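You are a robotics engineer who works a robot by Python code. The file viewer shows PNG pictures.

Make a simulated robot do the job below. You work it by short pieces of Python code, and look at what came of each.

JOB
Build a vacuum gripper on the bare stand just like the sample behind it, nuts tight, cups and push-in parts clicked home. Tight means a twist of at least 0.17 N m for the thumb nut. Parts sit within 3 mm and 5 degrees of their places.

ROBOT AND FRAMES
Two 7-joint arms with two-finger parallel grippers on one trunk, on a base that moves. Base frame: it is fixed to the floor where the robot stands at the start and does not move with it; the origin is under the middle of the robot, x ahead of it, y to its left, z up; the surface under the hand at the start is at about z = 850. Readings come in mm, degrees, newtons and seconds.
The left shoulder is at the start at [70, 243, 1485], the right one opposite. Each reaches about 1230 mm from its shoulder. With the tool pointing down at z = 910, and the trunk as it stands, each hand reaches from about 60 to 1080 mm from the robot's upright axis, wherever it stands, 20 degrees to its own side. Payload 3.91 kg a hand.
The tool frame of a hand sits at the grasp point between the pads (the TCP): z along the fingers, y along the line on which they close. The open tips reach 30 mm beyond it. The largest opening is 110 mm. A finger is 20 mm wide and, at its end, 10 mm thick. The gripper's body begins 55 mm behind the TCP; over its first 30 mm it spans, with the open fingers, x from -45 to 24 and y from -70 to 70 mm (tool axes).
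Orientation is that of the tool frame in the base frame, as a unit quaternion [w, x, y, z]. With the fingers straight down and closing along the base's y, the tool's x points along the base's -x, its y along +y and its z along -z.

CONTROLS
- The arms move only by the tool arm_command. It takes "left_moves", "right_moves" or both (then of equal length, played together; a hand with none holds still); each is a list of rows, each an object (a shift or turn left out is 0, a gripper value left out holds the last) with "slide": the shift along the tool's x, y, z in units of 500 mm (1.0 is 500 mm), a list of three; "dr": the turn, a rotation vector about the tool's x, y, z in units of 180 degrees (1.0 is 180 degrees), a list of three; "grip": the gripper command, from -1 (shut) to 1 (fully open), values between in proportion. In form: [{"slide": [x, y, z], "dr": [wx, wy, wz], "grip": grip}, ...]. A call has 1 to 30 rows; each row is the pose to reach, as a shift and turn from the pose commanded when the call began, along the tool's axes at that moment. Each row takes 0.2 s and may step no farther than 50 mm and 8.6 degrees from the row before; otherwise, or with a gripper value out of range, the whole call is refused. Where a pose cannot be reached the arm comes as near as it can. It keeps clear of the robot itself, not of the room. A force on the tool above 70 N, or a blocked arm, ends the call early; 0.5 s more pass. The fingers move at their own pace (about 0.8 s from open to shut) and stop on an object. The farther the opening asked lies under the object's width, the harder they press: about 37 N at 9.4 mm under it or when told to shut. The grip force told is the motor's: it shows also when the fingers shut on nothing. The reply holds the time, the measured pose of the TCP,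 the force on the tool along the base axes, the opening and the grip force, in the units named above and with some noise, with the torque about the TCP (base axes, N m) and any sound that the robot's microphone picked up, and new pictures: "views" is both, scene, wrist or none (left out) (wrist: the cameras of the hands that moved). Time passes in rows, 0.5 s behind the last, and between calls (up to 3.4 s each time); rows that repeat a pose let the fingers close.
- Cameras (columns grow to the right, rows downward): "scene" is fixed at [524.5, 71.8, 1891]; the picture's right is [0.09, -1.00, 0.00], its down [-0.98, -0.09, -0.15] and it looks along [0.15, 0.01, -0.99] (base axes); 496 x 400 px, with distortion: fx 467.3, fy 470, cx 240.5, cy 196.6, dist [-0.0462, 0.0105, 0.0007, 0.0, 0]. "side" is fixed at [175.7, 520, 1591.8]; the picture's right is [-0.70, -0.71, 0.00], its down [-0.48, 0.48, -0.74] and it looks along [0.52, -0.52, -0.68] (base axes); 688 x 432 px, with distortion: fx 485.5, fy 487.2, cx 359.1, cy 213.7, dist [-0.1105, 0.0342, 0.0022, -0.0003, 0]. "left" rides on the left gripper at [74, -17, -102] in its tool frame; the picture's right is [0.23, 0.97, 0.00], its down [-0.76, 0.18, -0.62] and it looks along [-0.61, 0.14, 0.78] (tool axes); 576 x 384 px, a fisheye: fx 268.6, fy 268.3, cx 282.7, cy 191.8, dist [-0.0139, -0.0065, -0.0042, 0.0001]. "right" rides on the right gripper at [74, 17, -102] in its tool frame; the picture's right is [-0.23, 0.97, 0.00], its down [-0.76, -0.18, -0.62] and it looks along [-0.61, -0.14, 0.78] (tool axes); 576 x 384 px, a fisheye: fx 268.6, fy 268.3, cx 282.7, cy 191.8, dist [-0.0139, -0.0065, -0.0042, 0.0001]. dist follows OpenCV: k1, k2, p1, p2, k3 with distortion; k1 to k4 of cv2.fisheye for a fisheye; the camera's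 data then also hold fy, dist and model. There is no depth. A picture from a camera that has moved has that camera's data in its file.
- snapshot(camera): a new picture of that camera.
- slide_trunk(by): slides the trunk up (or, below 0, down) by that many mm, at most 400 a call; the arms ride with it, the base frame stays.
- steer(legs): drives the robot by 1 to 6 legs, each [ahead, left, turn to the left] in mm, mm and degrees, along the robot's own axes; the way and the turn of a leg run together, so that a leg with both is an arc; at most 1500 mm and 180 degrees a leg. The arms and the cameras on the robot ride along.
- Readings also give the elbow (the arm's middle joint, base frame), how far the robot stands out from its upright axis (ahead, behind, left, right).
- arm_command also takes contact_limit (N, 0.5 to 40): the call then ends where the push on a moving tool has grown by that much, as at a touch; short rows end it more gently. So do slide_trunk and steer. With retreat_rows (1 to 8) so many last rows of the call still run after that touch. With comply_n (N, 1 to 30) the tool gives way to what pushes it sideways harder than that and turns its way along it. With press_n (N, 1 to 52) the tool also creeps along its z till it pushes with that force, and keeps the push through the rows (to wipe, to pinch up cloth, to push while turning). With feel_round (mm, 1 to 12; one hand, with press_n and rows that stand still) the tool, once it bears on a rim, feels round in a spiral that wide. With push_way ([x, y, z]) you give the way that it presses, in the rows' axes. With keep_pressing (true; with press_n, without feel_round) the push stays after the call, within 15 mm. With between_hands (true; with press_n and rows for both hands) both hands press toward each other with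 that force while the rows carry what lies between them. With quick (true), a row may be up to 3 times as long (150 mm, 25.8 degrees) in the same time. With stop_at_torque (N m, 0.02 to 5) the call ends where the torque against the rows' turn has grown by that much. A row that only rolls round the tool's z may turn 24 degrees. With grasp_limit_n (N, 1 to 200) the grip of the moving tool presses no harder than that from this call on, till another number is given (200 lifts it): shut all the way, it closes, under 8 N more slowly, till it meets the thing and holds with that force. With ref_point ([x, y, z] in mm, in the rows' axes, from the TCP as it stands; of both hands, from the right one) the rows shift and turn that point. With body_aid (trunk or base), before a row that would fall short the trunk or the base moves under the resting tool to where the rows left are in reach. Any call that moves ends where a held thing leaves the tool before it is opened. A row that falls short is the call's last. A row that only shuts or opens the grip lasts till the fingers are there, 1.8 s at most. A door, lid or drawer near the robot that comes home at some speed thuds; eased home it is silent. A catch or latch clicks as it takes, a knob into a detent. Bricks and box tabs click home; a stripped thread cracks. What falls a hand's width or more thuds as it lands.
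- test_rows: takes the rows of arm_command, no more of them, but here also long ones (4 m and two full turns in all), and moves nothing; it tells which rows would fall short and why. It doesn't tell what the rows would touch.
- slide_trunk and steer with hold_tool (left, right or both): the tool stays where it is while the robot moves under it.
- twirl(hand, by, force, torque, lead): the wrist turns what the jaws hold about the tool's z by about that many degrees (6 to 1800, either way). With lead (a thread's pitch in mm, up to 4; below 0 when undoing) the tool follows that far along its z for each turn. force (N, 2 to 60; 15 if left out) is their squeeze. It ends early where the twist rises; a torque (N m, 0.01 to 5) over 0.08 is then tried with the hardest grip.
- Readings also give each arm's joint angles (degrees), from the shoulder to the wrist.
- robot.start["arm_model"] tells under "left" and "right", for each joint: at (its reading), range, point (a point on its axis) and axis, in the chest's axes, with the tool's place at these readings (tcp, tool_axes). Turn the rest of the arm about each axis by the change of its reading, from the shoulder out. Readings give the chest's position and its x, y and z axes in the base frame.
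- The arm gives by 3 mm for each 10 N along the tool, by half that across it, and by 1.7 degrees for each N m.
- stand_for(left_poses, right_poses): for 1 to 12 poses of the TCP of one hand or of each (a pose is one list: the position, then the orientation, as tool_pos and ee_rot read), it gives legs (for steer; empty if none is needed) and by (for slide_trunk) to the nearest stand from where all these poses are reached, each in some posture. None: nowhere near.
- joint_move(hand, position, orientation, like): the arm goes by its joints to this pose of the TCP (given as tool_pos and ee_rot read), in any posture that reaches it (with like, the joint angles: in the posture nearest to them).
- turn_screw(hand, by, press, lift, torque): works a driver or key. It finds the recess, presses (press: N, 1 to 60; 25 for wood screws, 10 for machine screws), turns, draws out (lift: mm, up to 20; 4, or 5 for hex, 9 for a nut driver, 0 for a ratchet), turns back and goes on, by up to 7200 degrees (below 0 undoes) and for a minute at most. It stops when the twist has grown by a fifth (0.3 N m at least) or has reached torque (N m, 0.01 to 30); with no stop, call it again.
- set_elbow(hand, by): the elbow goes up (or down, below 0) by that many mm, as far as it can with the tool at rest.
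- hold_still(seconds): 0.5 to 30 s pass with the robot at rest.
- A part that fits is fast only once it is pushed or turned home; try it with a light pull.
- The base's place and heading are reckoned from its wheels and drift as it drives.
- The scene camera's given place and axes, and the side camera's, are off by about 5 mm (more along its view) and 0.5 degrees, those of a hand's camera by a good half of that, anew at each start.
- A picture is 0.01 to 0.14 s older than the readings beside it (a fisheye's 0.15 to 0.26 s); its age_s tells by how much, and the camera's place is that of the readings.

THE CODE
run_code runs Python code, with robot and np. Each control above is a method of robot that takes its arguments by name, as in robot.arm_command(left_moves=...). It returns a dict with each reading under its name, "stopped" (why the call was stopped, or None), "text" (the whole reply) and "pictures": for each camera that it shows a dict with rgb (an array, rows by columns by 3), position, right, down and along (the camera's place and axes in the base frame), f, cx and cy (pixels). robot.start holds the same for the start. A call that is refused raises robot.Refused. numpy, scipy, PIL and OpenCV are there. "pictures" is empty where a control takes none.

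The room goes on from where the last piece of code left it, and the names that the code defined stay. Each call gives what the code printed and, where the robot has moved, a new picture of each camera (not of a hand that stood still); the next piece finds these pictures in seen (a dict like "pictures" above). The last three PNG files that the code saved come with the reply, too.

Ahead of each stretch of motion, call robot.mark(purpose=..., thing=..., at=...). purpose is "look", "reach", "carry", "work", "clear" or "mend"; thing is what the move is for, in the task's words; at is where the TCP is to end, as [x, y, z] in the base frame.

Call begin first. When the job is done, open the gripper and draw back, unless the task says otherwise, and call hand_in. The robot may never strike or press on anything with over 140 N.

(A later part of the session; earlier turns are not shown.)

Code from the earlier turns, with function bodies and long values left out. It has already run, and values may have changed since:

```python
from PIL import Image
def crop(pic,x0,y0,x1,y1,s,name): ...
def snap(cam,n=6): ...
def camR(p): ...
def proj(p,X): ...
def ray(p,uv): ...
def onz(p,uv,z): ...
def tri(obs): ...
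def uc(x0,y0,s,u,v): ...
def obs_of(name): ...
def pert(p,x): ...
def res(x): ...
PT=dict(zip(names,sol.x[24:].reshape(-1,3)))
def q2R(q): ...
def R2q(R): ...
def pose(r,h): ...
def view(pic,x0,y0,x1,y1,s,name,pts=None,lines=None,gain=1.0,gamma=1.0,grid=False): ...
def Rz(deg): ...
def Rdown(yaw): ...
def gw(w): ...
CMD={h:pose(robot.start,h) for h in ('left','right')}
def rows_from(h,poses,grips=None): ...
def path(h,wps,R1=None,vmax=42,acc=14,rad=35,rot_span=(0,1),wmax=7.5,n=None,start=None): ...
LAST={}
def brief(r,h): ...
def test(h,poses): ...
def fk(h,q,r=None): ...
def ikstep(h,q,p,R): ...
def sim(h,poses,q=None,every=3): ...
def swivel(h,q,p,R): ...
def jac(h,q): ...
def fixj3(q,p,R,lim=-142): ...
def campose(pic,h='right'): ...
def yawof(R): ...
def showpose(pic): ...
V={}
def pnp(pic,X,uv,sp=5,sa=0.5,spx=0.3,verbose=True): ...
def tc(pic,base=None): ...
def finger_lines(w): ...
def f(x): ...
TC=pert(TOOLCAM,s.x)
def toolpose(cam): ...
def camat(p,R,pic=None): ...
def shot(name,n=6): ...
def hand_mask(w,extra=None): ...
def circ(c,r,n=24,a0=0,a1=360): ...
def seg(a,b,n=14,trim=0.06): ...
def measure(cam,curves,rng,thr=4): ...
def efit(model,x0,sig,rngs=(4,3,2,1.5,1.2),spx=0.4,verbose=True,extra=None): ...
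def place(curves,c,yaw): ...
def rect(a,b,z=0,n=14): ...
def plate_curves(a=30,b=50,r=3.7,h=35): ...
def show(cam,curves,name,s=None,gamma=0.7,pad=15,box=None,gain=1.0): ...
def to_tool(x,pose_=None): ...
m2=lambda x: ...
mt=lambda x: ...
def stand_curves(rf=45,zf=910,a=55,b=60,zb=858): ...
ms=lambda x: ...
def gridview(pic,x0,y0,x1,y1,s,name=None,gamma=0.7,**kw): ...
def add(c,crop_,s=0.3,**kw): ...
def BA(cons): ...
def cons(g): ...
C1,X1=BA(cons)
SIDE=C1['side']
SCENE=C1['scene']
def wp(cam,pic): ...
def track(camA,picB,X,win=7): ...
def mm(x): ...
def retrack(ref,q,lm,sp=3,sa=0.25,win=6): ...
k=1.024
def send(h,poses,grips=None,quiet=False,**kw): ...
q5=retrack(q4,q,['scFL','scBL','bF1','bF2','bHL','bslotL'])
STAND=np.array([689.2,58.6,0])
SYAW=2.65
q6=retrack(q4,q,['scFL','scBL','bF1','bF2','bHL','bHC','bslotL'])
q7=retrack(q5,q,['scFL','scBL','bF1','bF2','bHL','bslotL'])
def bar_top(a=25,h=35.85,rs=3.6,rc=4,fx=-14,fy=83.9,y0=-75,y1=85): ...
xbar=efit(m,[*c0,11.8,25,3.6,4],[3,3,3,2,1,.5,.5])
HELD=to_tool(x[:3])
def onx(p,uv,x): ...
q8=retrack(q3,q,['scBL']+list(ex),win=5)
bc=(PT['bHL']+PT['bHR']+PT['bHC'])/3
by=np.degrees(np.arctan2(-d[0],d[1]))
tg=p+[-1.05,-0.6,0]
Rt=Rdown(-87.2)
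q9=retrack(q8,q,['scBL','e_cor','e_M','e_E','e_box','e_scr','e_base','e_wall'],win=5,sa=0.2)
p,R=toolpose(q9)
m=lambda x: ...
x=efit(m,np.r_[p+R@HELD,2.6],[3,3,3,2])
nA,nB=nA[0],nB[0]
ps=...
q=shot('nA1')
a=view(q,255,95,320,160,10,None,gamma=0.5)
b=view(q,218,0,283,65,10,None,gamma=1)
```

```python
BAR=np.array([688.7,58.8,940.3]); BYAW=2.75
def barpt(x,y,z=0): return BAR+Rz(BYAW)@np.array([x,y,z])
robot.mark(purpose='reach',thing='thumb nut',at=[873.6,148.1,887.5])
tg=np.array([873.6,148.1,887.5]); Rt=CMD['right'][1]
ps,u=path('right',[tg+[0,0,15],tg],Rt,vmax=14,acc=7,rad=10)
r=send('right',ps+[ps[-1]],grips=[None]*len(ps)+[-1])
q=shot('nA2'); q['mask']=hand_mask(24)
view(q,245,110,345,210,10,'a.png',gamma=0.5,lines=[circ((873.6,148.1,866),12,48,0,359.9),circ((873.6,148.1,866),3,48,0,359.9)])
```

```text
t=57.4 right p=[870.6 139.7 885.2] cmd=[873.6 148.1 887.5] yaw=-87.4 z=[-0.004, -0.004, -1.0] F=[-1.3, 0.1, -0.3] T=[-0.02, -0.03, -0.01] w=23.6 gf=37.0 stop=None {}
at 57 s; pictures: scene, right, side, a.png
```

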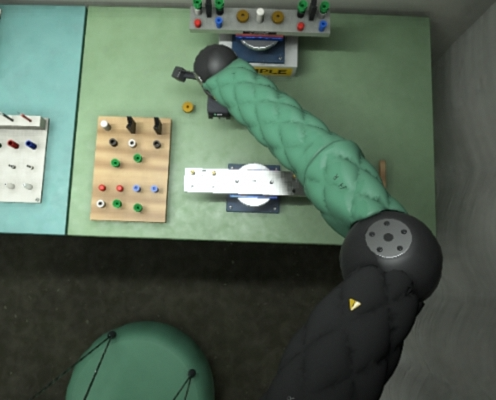

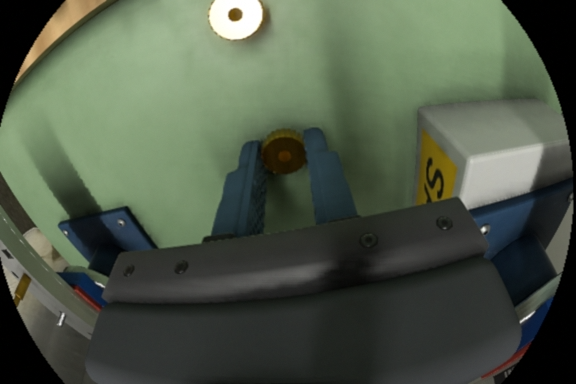

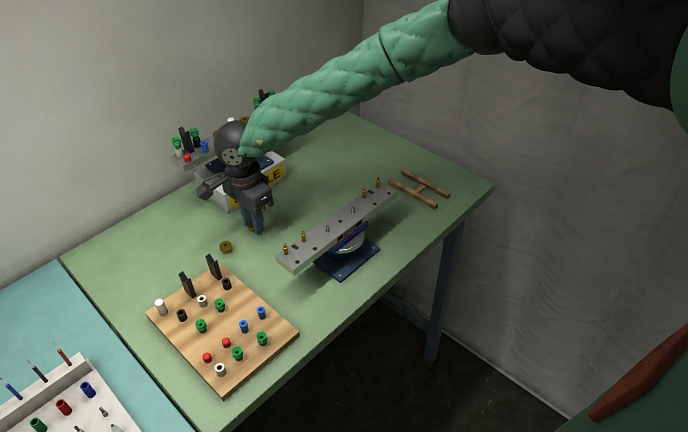

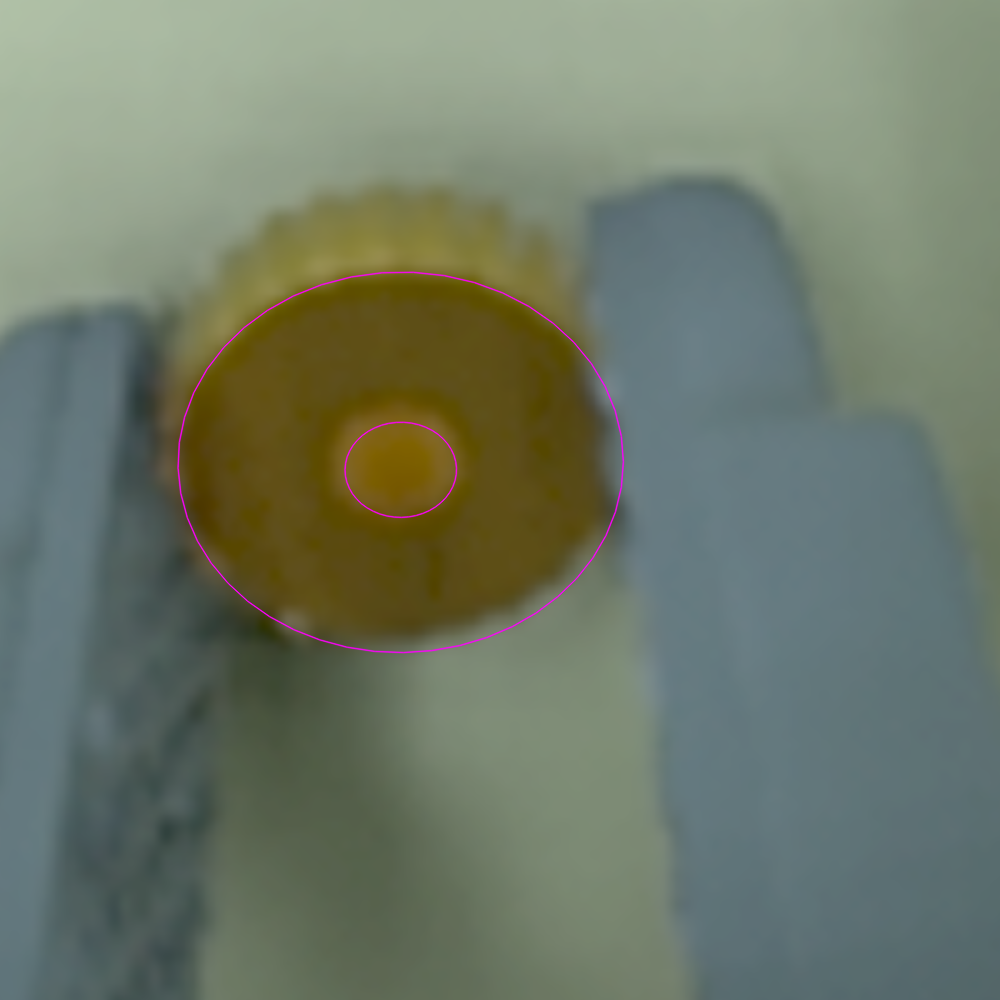

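```python
STL=STAND+Rz(SYAW)@[0,35.8,0]; STR=STAND+Rz(SYAW)@[0,-35.8,0]; print(STL,STR)
robot.mark(purpose='carry',thing='thumb nut',at=[STL[0],STL[1],990])
e=np.array([STL[0],STL[1],999.0])
ps,u=path('right',[tg+[-5,0,135],e+[0,0,20],e],Rt,vmax=34,acc=9,rad=[70,18])
r=send('right',ps)
```

```text
[687.54  94.36   0.  ] [690.86  22.84   0.  ]
t=60.3 right p=[684.2  86.3 998.8] cmd=[687.54  94.36 999.  ] yaw=-87.4 z=[-0.006, -0.003, -1.0] F=[0.0, 0.7, -1.1] T=[0.03, 0.0, 0.0] w=23.6 gf=37.2 stop=None {}
at 60 s; pictures: scene, right, side
```

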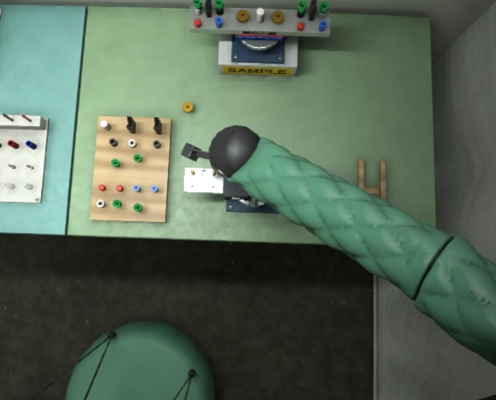

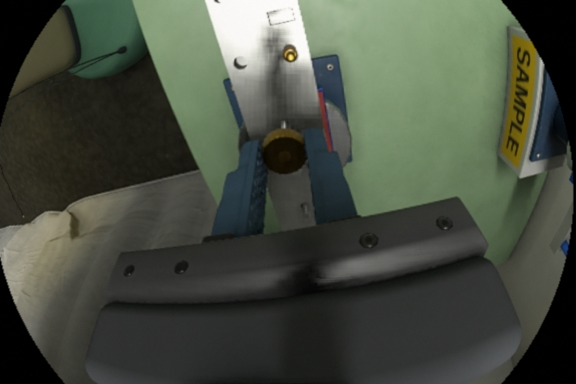

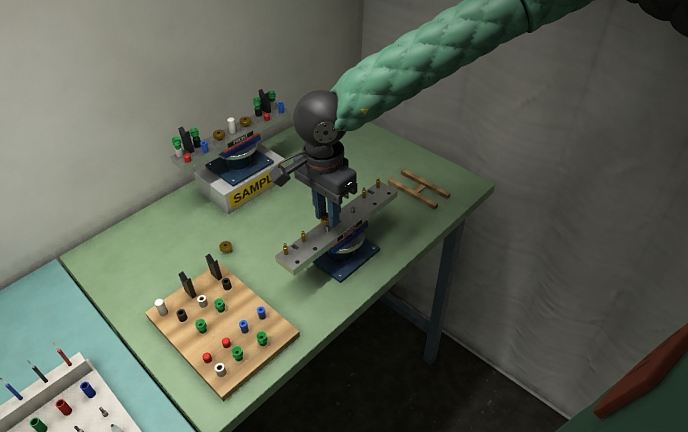

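```python
q=shot('nA3'); q['mask']=hand_mask(24)
L=[circ(barpt(-15.4,83.7),4,24,0,359),circ(barpt(-15.4,127.2),4,24,0,359),circ(barpt(13.6,83.7),3.5,24,0,359),circ(barpt(13.6,127.2),3.5,24,0,359),circ(np.r_[STL[:2],940.3],3,24,0,359),circ(np.r_[STL[:2],953.5],3,24,0,359),seg(barpt(25,-50),barpt(25,145)),seg(barpt(-25,-50),barpt(-25,145))]
view(q,160,0,380,240,5,'a.png',gamma=0.8,lines=L)
view(snap('side',6),290,190,360,260,12,'b.png',gamma=0.6)
```

```text
at 60 s; pictures: a.png, b.png
```

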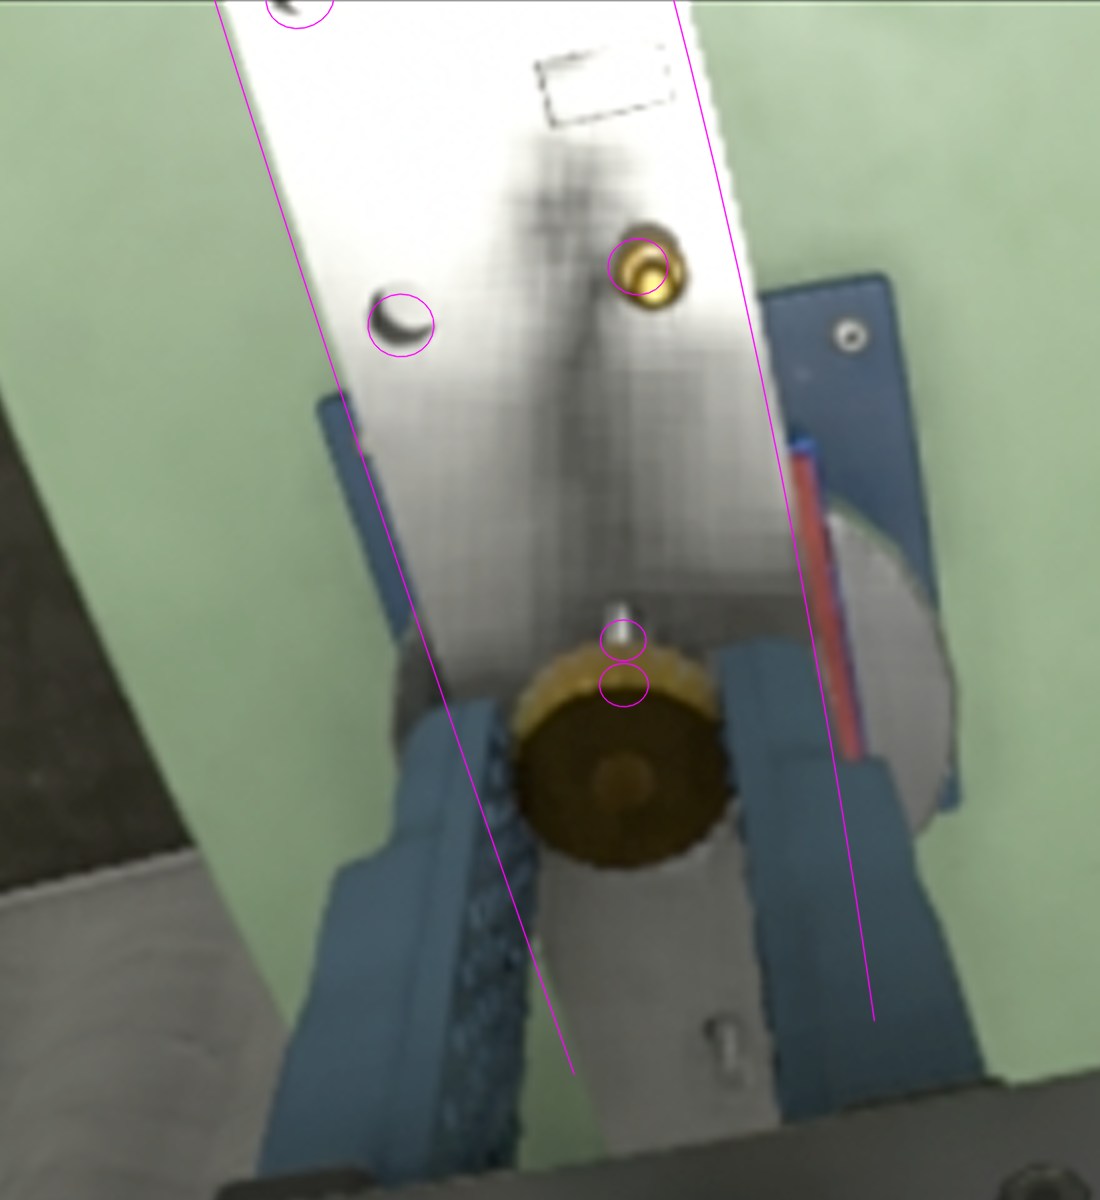

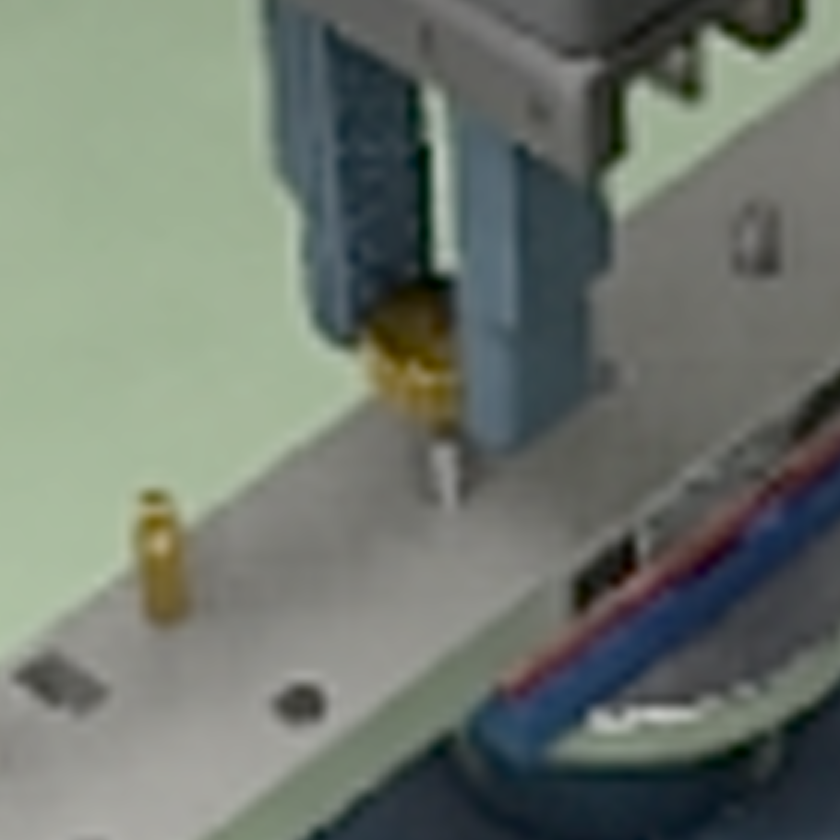

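```python
view(V['rd1'],385,0,505,135,8,'a.png',gamma=0.7)
view(V['bl5'],385,60,485,205,7,'b.png',gamma=0.7)
```

```text
at 60 s; pictures: a.png, b.png
```

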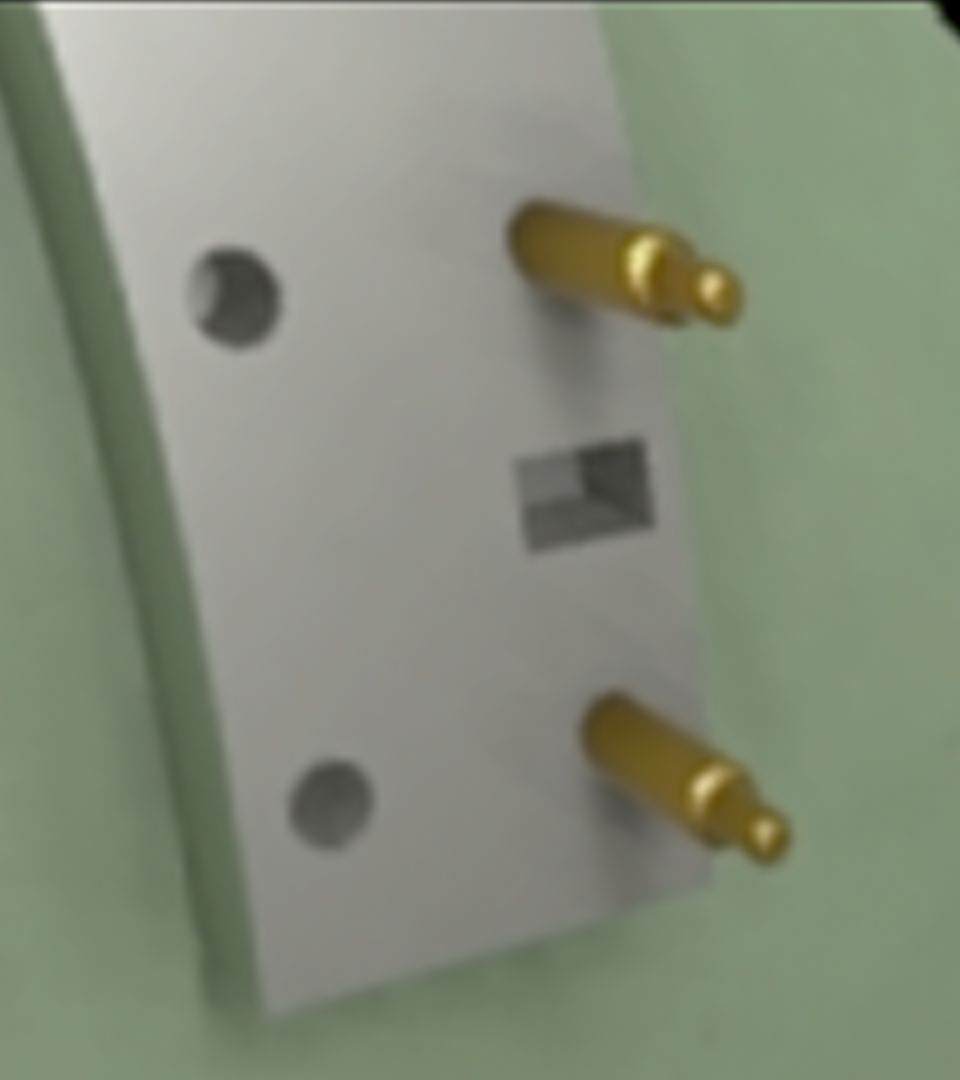

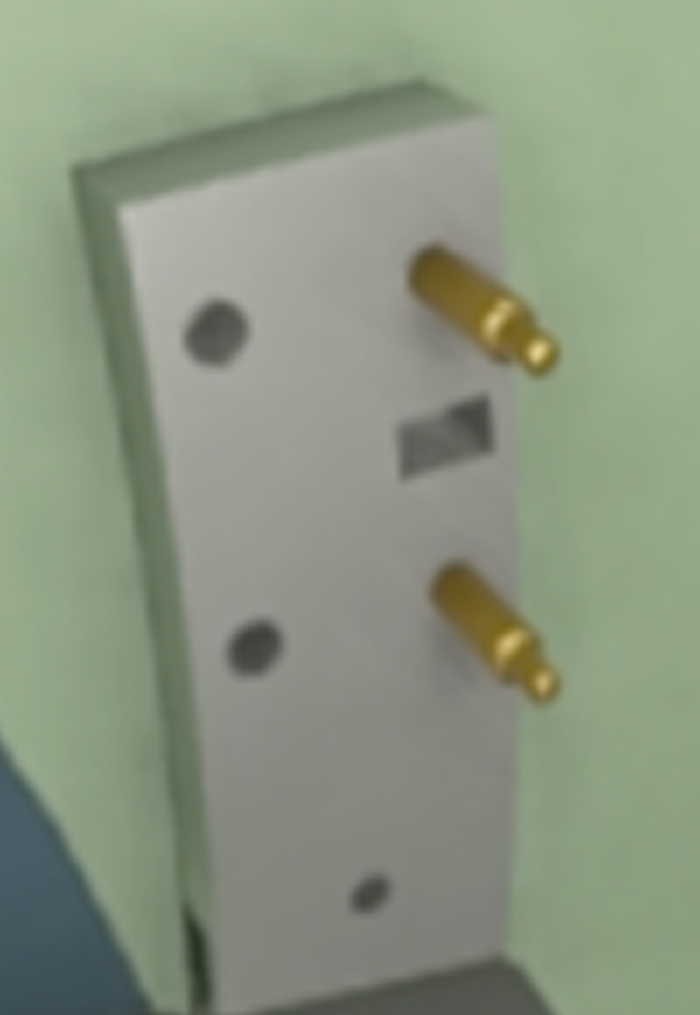

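```python
def cyl_sides(cam,c,r,z0,z1,n=8):
    c=np.asarray(c,float); d=np.asarray(cam['position'])[:2]-c[:2]; D=np.linalg.norm(d); a=np.arctan2(d[1],d[0]); b=np.arccos(min(1,r/D))
    return [seg(np.r_[c[:2]+r*np.array([np.cos(a+s*b),np.sin(a+s*b)]),z0],np.r_[c[:2]+r*np.array([np.cos(a+s*b),np.sin(a+s*b)]),z1],n,0) for s in (1,-1)]
def near_arc(cam,c,r,half=70,n=10,far=False):
    d=np.asarray(cam['position'])[:2]-np.asarray(c)[:2]; a=np.degrees(np.arctan2(d[1],d[0]))+(180 if far else 0); return circ(c,r,n,a-half,a+half)
def ball_arc(cam,c,r,half=100,n=10):
    v=np.asarray(c)-cam['position']; v/=np.linalg.norm(v); e1=np.array([0,0,1.])-v*v[2]; e1/=np.linalg.norm(e1); e2=np.cross(v,e1); a=np.radians(np.linspace(-half,half,n))
    return np.asarray(c)+r*(np.cos(a)[:,None]*e1+np.sin(a)[:,None]*e2)
DN=['Lb','fx','fy1','fy2','rf','px','pr','bz','br','sx','sy','sa','sb']
D=dict(zip(DN,[145.5,-15.4,127.3,83.7,4.1,13.6,3.75,25.5,2.6,14,105.5,7.2,4.2]))
def bar_feats(cam,c,yaw,D,which):
    R=Rz(yaw); W=lambda x,y,z=0: np.asarray(c)+R@np.array([x,y,z]); out=[]
    for w in which:
        if w[0]=='F':
            y={'1':D['fy1'],'2':D['fy2'],'3':-D['fy2'],'4':-D['fy1']}[w[1]]; out.append(circ(W(D['fx'],y),D['rf'],20))
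        elif w[0] in 'Pp':
            y={'1':D['fy1'],'2':D['fy2'],'3':-D['fy2'],'4':-D['fy1']}[w[1]]; b=W(D['px'],y)
            out+=cyl_sides(cam,b,D['pr'],b[2]+1,b[2]+16,6)+[near_arc(cam,b,D['pr'])]
            if w[0]=='P': out.append(ball_arc(cam,b+[0,0,D['bz']],D['br']))
        elif w[0]=='S':
            y=D['sy']*(1 if w[1]=='L' else -1); out+=[kk@R.T+W(D['sx'],y) for kk in [seg(a[0],a[-1],6,0.12) for a in rect(D['sa'],D['sb'])]]
        elif w[0]=='E':
            y=D['Lb']*(1 if w[1]=='L' else -1); out.append(seg(W(-25,y),W(25,y),14))
        elif w[0]=='H':
            out.append(circ(W(0,{'L':35.85,'C':0,'R':-35.85}[w[1]]),4.08 if w[1]=='C' else 3.31,20))
        else:
            side,y0,y1=w[1:]; out.append(seg(W(25*side,y0),W(25*side,y1),int(abs(y1-y0)/4),0))
    return out
b0=np.r_[bc[:2],865.2]
q_rd1=dict(V['rd1']); q_rd1['position']=q_rd1['position']+[2.5,1.5,1]
q_bl1=dict(V['bl1']); q_bl1['position']=q_bl1['position']+[1.3,-1,1.5]
q_br1=dict(V['br1']); q_br1['position']=q_br1['position']+[-1.1,3.5,1.8]
LE=['F1','F2','P1','P2','SL','EL','HL',('e',-1,30,143),('e',1,20,55),('e',1,132,143)]
RE=['F3','F4','P3','P4','SR','ER',('e',-1,-143,-55),('e',1,-75,-55),('e',1,-115,-95)]
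VS=[(q5,LE),(q7,LE),(q6,LE+['HC']),(q_rd1,RE),(q_br1,['HL','HC','HR','F3',('e',-1,-75,85),('e',1,-50,55)])]
def mod(x):
    DD=dict(zip(DN,x[:13])); out=[]
    for i,(c,w) in enumerate(VS):
        cc=pert(c,x[13+6*i:19+6*i]); out.append((cc,bar_feats(cc,b0,by,DD,w)))
    return out
x0=np.r_[[D[n] for n in DN],np.zeros(6*len(VS))]; sg=np.r_[[1,1,0.4,0.4,.5,1,.5,2,.5,1,0.4,1,1],np.tile([3,3,3,.3,.3,.4],len(VS))]
x=efit(mod,x0,sg,rngs=(3,2,1.5,1.2),verbose=False); D=dict(zip(DN,x[:13])); print({a:round(b,2) for a,b in D.items()}); print(x[13:].reshape(-1,6))
o=mod(x); show(*o[0],'a.png'); show(*o[3],'b.png')
```

```text
{'Lb': np.float64(145.36), 'fx': np.float64(-15.83), 'fy1': np.float64(127.3), 'fy2': np.float64(83.48), 'rf': np.float64(3.97), 'px': np.float64(14.14), 'pr': np.float64(3.75), 'bz': np.float64(23.0), 'br': np.float64(2.66), 'sx': np.float64(14.04), 'sy': np.float64(105.39), 'sa': np.float64(7.16), 'sb': np.float64(4.1)}
[[-0.82  1.04  0.53 -0.17  0.12  0.24]
 [-1.17  0.64  0.55 -0.05 -0.    0.23]
 [-0.97  0.83  0.35 -0.11 -0.05  0.15]
 [-0.47 -0.25 -0.84 -0.14  0.21  0.44]
 [-0.65  0.41 -0.44 -0.17 -0.06  0.25]]
a.png box (386, 61, 479, 214) s 5
b.png box (372, 0, 498, 140) s 6
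at 60 s; pictures: a.png, b.png
```

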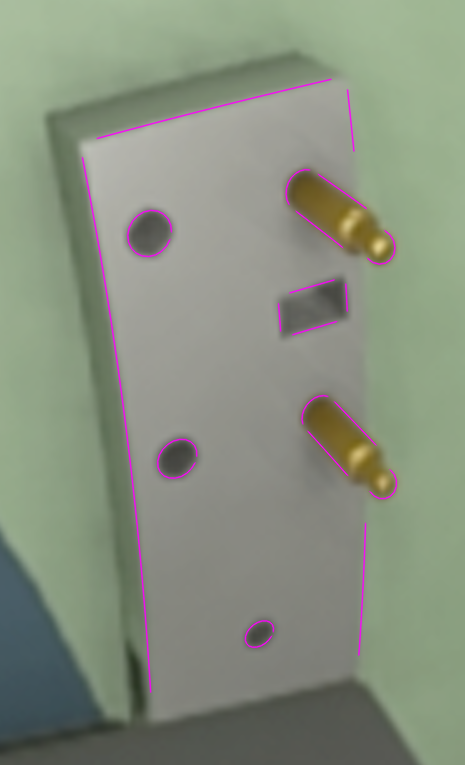

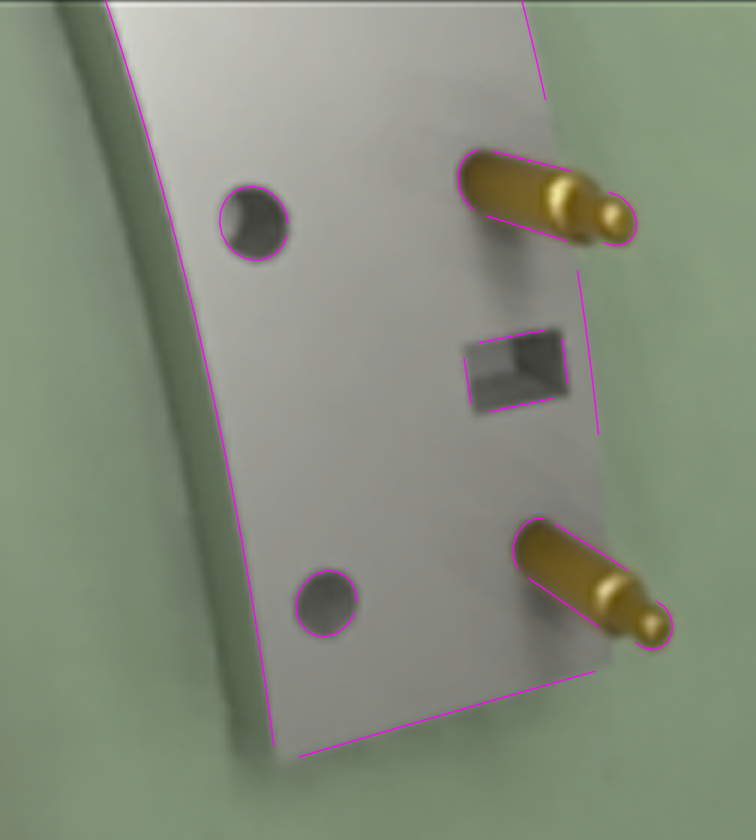

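```python
for n in D: D[n]*=1.0045
D.update(fx=-15.9,px=14.1,sx=14.1)
def reg(q,which,rngs=(5,3,2,1.5,1.2),sa=0.2,name='a.png',extra=None,box=None):
    def mod(x):
        cc=pert(q,x); cv=bar_feats(cc,BAR,BYAW,D,which)
        return [(cc,cv+(extra(cc) if extra else []))]
    x=efit(mod,np.zeros(6),[3,3,3,sa,sa,0.5],rngs=rngs)
    cc,cv=mod(x)[0]; p,R=toolpose(cc); print('tool',p,'yaw %.2f'%yawof(R),'tilt',(R[:2,2]*57.3),'minus cmd',p-CMD['right'][0])
    if name: show(cc,cv,name,gamma=0.85,box=box)
    return cc
q=V['nA3']; q['mask']=hand_mask(24,extra=[np.vstack([circ((0,0,21),12.5),circ((0,0,32),12.5)])])
q0=dict(q); q0['position']=q['position']+[-0.8,-1.3,0]
scr=lambda cc:[circ(PT['scBL'],3.6,16)]
cc=reg(q0,['F2','SL',('e',-1,-50,125),('e',1,40,125)],extra=lambda cc:[circ(barpt(D['px'],D['fy2'],0),D['pr'],10,30,200),circ(barpt(D['px'],D['fy2'],17.5),D['pr'],10,230,360)])
t=tc(q,TC); t['mask']=None
m=lambda x:[(t,[circ(x[:3],x[3],20,110,250),circ(x[:3],x[3]-0.6,14,-60,60),circ(x[:3],x[4],20)])]
t2=tc(V['nA2'],TC); t2['mask']=None
m=lambda x:[(t2,[circ(x[:3],x[3],20,120,250),circ(x[:3],x[3],14,-60,60),circ(x[:3],x[4],20)])]
xn=efit(m,[0,0,21.5,11.5,3.3],[2,2,0.01,1,1],rngs=(2,1.5,1.2)); show(t2,m(xn)[0][1],'b.png',gamma=0.5)
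p,R=toolpose(cc); print('nut',p+R@xn[:3],'stud',barpt(0,36))
```

```text
fit [ 0.11  0.3  -1.12 -0.16  0.16 -0.  ] sd [0.48 0.46 0.27 0.17 0.17 0.08] n 100 / 128 rms 0.26
tool [686.56  93.07 998.12] yaw -87.20 tilt [-0.16 -0.16] minus cmd [-0.99 -1.29 -0.88]
a.png box (190, 0, 336, 238) s 3
fit [ 0.46 -0.09 21.5  11.69  3.39] sd [0.05 0.07 0.01 0.05 0.07] n 53 / 54 rms 0.17
b.png box (248, 121, 319, 188) s 12
nut [686.38  93.46 976.62] stud [686.97  94.76 940.3 ]
at 60 s; pictures: a.png, b.png
```

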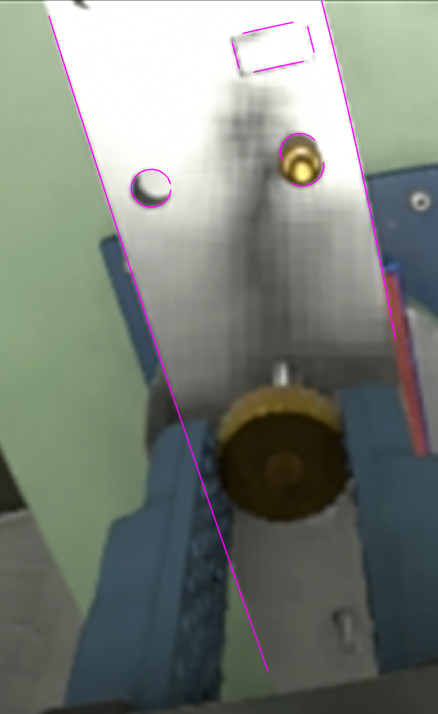

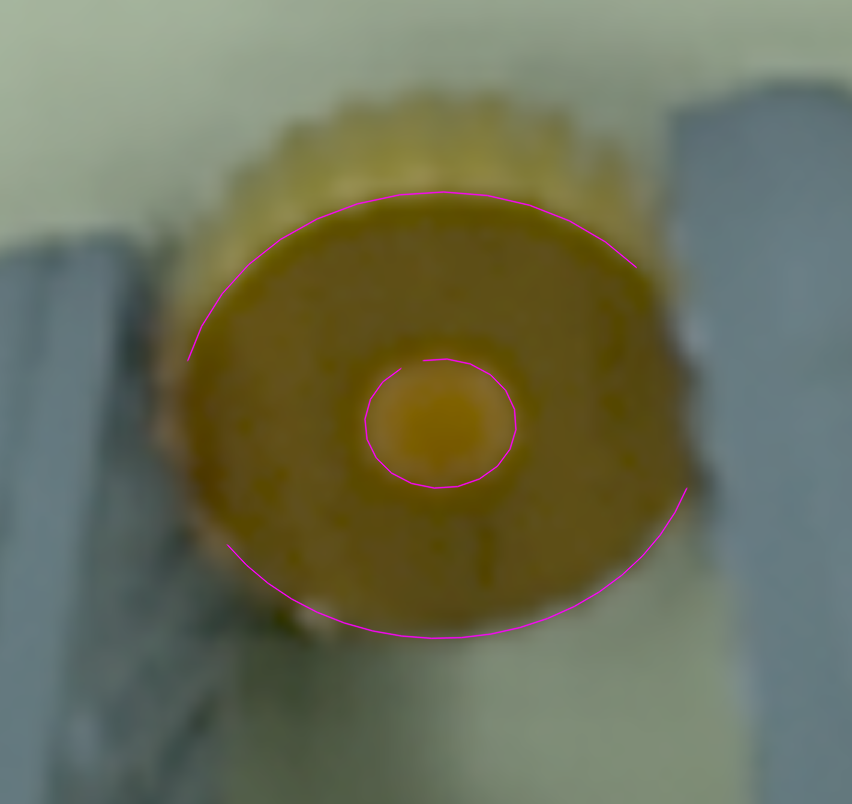

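```python
CMD['right']=(p,Rdown(-87.2)); OFF=np.array([2.7,7.2,0.3])
robot.mark(purpose='carry',thing='thumb nut',at=[687.2,94.4,990])
tg=p+[0.55,1.4,0]; Rt=CMD['right'][1]
ps=[(np.r_[tg[:2],z],Rt) for z in (996,993.5,991,989,987,985)]
r=send('right',ps,contact_limit=5)
```

```text
t=61.8 right p=[686.2  87.8 985.1] cmd=[687.11  94.47 985.  ] yaw=-87.4 z=[-0.006, -0.006, -1.0] F=[-1.8, -2.6, 0.1] T=[-0.06, 0.04, -0.01] w=23.6 gf=36.6 stop=None {}
at 62 s; pictures: scene, right, side
```

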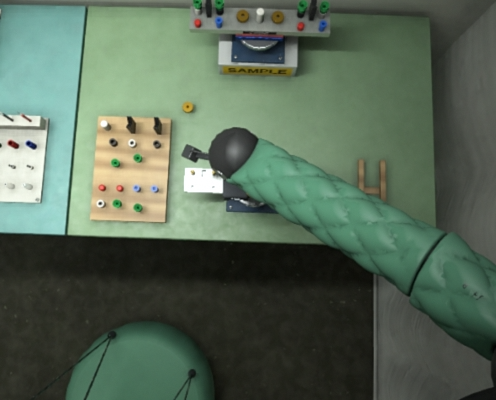

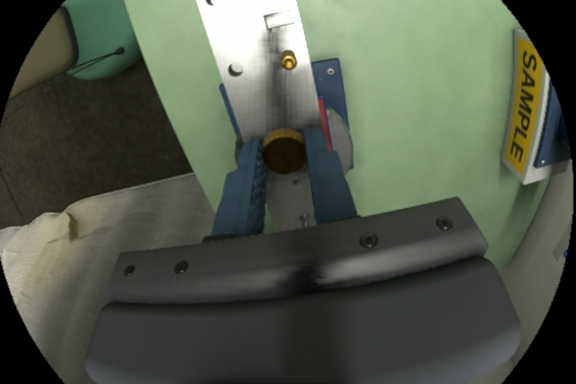

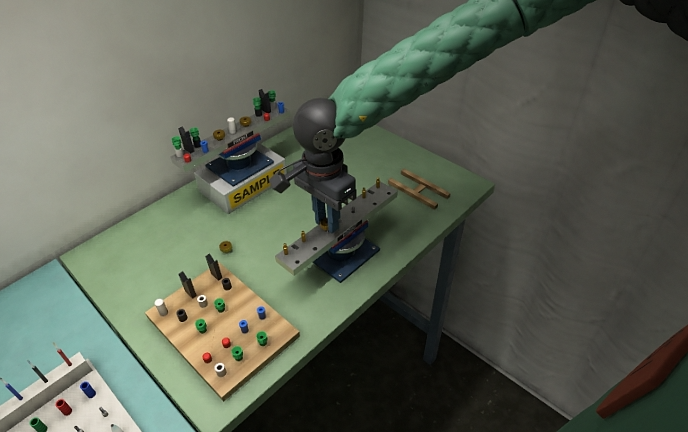

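```python
q=shot('nA4'); q['mask']=hand_mask(24,extra=[np.vstack([circ((0,0,21),12.5),circ((0,0,32),12.5)])])
pinx=lambda cc:[circ(barpt(D['px'],D['fy2'],0),D['pr'],10,30,200),circ(barpt(D['px'],D['fy2'],17.5),D['pr'],10,230,360)]
cc=reg(q,['F2','SL',('e',-1,-50,125),('e',1,40,125)],extra=pinx)
p,R=toolpose(cc); print('nut',p+R@xn[:3],'stud',barpt(0,36))
view(snap('side',6),290,190,360,260,12,'b.png',gamma=0.6)
```

```text
fit [ 0.87  0.54  0.89 -0.21  0.1   0.12] sd [0.44 0.42 0.23 0.16 0.17 0.08] n 101 / 128 rms 0.28
tool [687.96  94.6  986.18] yaw -87.08 tilt [-0.1  -0.21] minus cmd [0.85 0.13 1.18]
a.png box (183, 0, 336, 249) s 3
nut [687.8   94.97 964.68] stud [686.97  94.76 940.3 ]
at 62 s; pictures: a.png, b.png
```

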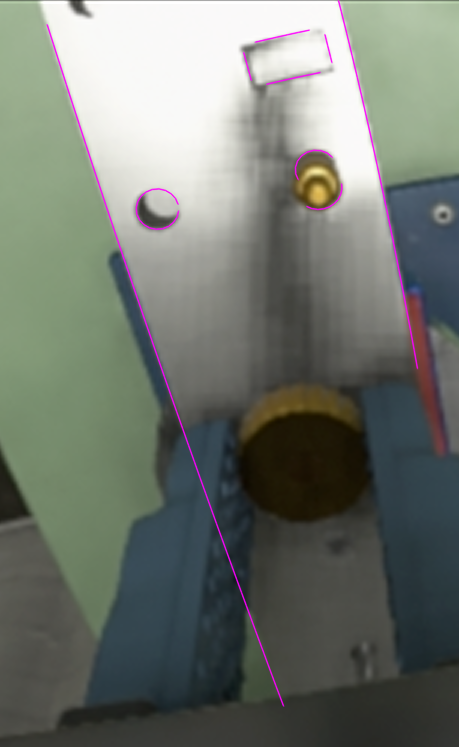

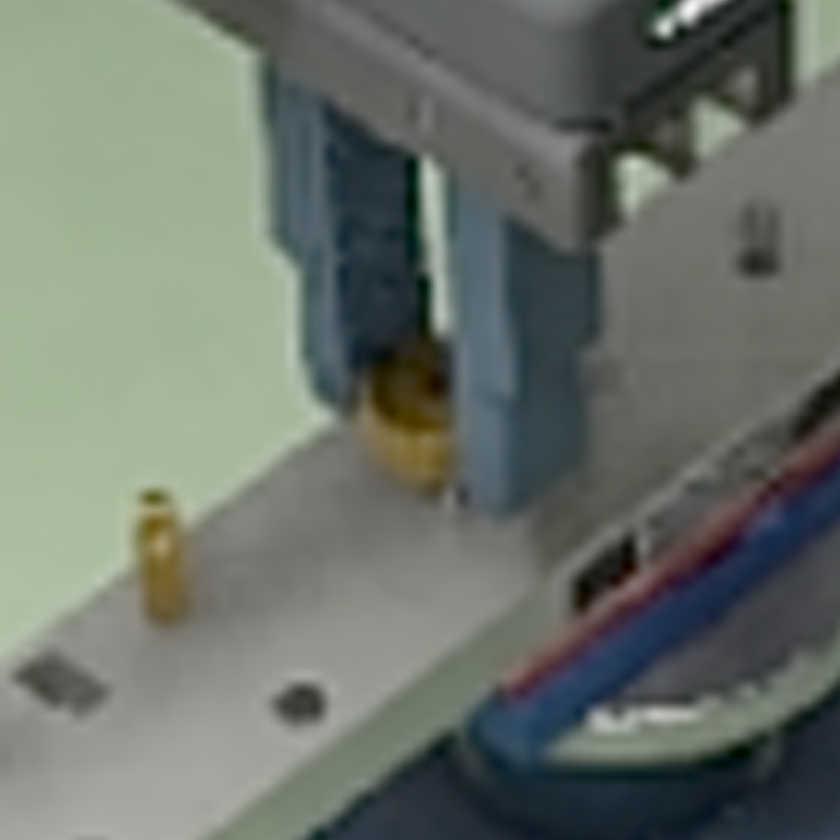

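```python
robot.mark(purpose='work',thing='thumb nut',at=[686.8,94.1,982])
p,R=CMD['right']; p=p+[-0.3,-0.4,0]
ps=[(p,R)]*2+[(p,R@Rz(a)) for a in (8,24,46,68,90,112,134,152,160)]
r=send('right',ps,press_n=4)
print(r['text'].split('right_joint angles')[1][:200])
```

```text
t=64.8 right p=[684.2  89.6 981.9] cmd=[686.81  94.07 982.2 ] yaw=112.4 z=[-0.004, -0.002, -1.0] F=[-2.0, 1.1, 2.3] T=[0.03, -0.05, 0.02] w=23.9 gf=36.9 stop=None {}
: [68.6, 55.3, -97.5, 105.8, -109.8, 69.5, 122.2]
right_elbow: [380.6, -270.7, 1361.5]
right joints allow a turn about the tool's z of: [50.0, -300.0]
trunk travel left (down, up): [-932.0, 8.0]
robot
at 65 s; pictures: scene, right, side
```

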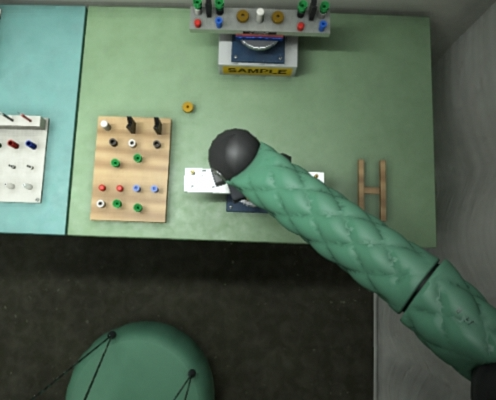

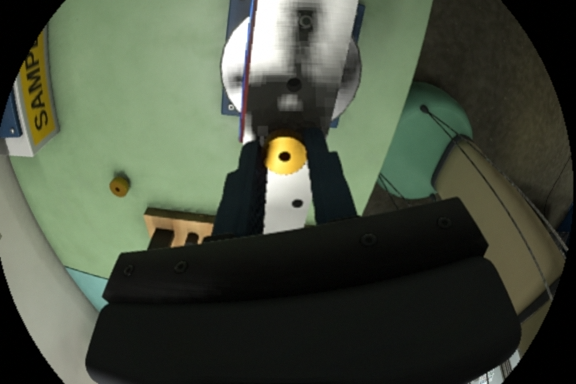

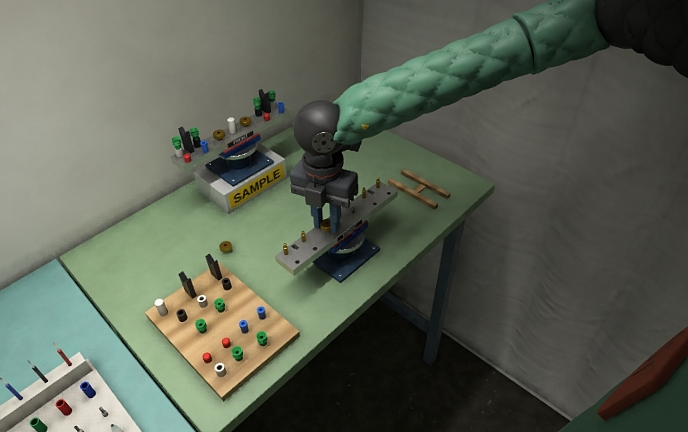

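```python
robot.mark(purpose='work',thing='thumb nut',at=[686.8,94.1,978])
r=robot.twirl(hand='right',by=1800,force=15,torque=0.26,lead=1.0); LAST['r']=r
print(r['text'])
```

```text
time: 130.6
left_tool_pos: [561.7, 821.8, 1217.4]
left_ee_rot: [-0.002, 0.003, 1.0, -0.001]
left_force: [0.7, -0.5, 0.4]
left_mean force: [-0.19, -0.02, 0.21]
left_torque: [0.0, -0.04, -0.01]
left_grip_width: 110.1
left_finger_force: 0.1
left_joint angles: [31.5, 74.7, -35.0, 128.5, 78.1, -95.9, 46.2]
left_elbow: [187.0, 1159.2, 1365.1]
right_tool_pos: [684.9, 89.9, 978.4]
right_ee_rot: [0.002, -0.651, 0.759, 0.005]
right_force: [-0.4, -0.7, -0.8]
right_mean force: [-0.12, 0.13, -0.37]
right_torque: [-0.04, 0.0, 0.02]
right_grip_width: 38.2
right_finger_force: 0.1
right_joint angles: [30.0, 47.1, -45.6, 105.5, -126.2, 92.7, 140.3]
right_elbow: [282.5, -222.9, 1166.8]
trunk travel left (down, up): [-935.0, 5.0]
robot x, y, heading: [-1.2, 402.8, -0.3]
stands out: [746.0, 270.0, 854.0, 719.0]
chest position: [9.9, 400.1, 1488.8]
chest axes: [[1.0, -0.0047, -0.0069], [0.0047, 1.0, -0.0011], [0.0069, 0.0011, 1.0]]
fingers rolled: 1110.0
strokes: 7
at 131 s; pictures: scene, right, side
```

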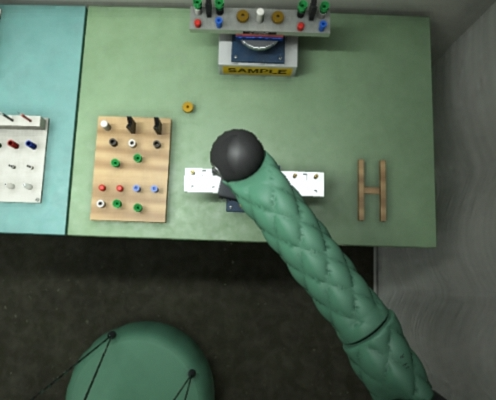

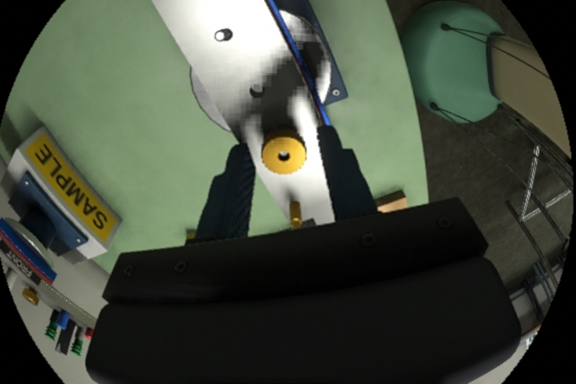

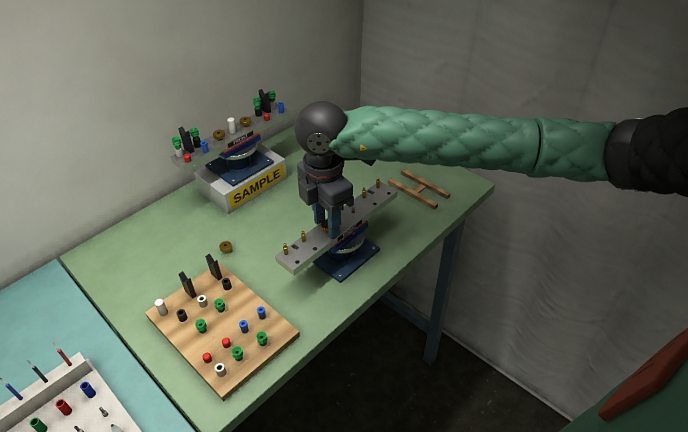

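```python
print(r['stopped'],[k for k in r if not k.startswith(('left','right'))])
robot.mark(purpose='work',thing='thumb nut',at=[686.8,94.1,977])
r=robot.twirl(hand='right',by=900,force=15,torque=0.26,lead=1.0); LAST['r']=r
print('\n'.join(l for l in r['text'].split('\n') if not l.startswith('left')))
```

```text
None ['stopped', 'text', 'time', 'trunk travel left (down, up)', 'robot x, y, heading', 'stands out', 'chest position', 'chest axes', 'fingers rolled', 'strokes', 'pictures']
time: 164.7
right_tool_pos: [686.0, 87.9, 978.5]
right_ee_rot: [-0.002, 0.983, -0.186, -0.007]
right_force: [0.2, -0.2, -0.2]
right_mean force: [-0.03, 0.06, 0.12]
right_torque: [0.0, 0.01, 0.02]
right_grip_width: 37.0
right_finger_force: 0.1
right_joint angles: [35.7, 49.9, -53.8, 105.1, -122.5, 89.2, 65.7]
right_elbow: [300.7, -239.1, 1202.1]
trunk travel left (down, up): [-934.0, 6.0]
robot x, y, heading: [-1.2, 402.8, -0.3]
stands out: [778.0, 270.0, 854.0, 734.0]
chest position: [10.2, 400.0, 1488.8]
chest axes: [[1.0, -0.0047, -0.007], [0.0047, 1.0, -0.001], [0.007, 0.001, 1.0]]
fingers rolled: 278.0
strokes: 4
stopped: the twist at the wrist rose to the torque asked for
at 165 s; pictures: scene, right, side
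```

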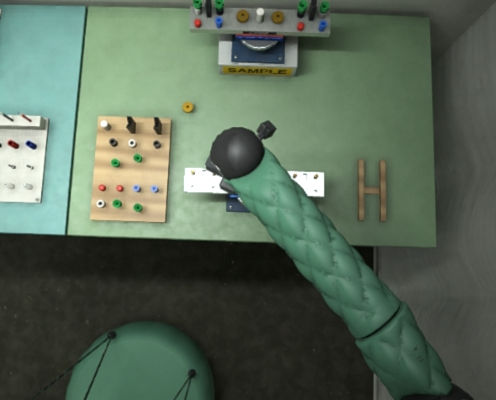

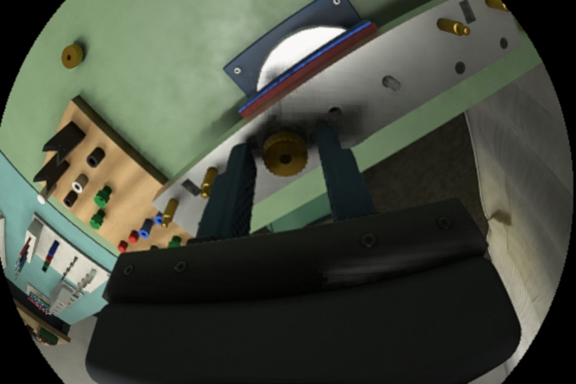

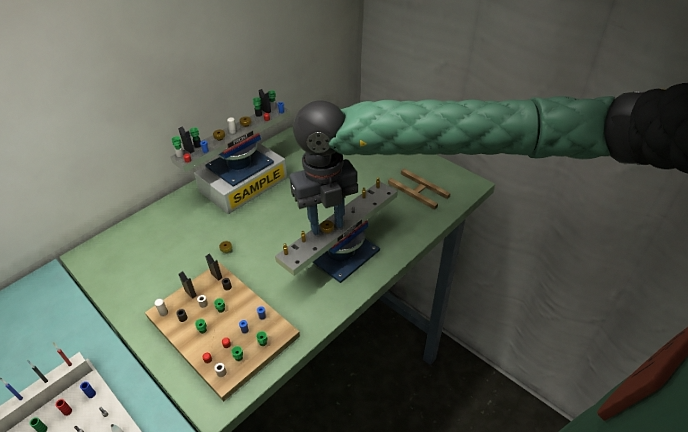

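```python
pm,Rm=pose(r,'right'); print(yawof(Rm))
CMD['right']=(pm+OFF,Rdown(yawof(Rm)+0.2))
q=shot('nA5'); q['mask']=hand_mask(37)
cc=reg(q,['F3','F4','P3','SR','HC',('e',-1,-125,10),('e',1,-75,20),'P1','P2','SL'],rngs=(7,5,3,2,1.5,1.2),sa=0.3)
p,R=toolpose(cc)
print('nut hole',onz(cc,(286,159),956.8),barpt(0,36))
view(snap('side',6),290,190,360,260,12,'b.png',gamma=0.6)
```

```text
158.5712631372841
fit [ 2.76 -2.98 -0.93  0.29  0.9  -0.04] sd [0.28 0.23 0.15 0.06 0.12 0.03] n 204 / 260 rms 0.17
tool [689.88  92.67 979.07] yaw 158.74 tilt [-0.9   0.29] minus cmd [ 1.18 -2.43  0.27]
a.png box (145, 0, 522, 242) s 3
nut hole [687.38  93.31 956.8 ] [686.97  94.76 940.3 ]
at 165 s; pictures: a.png, b.png
```

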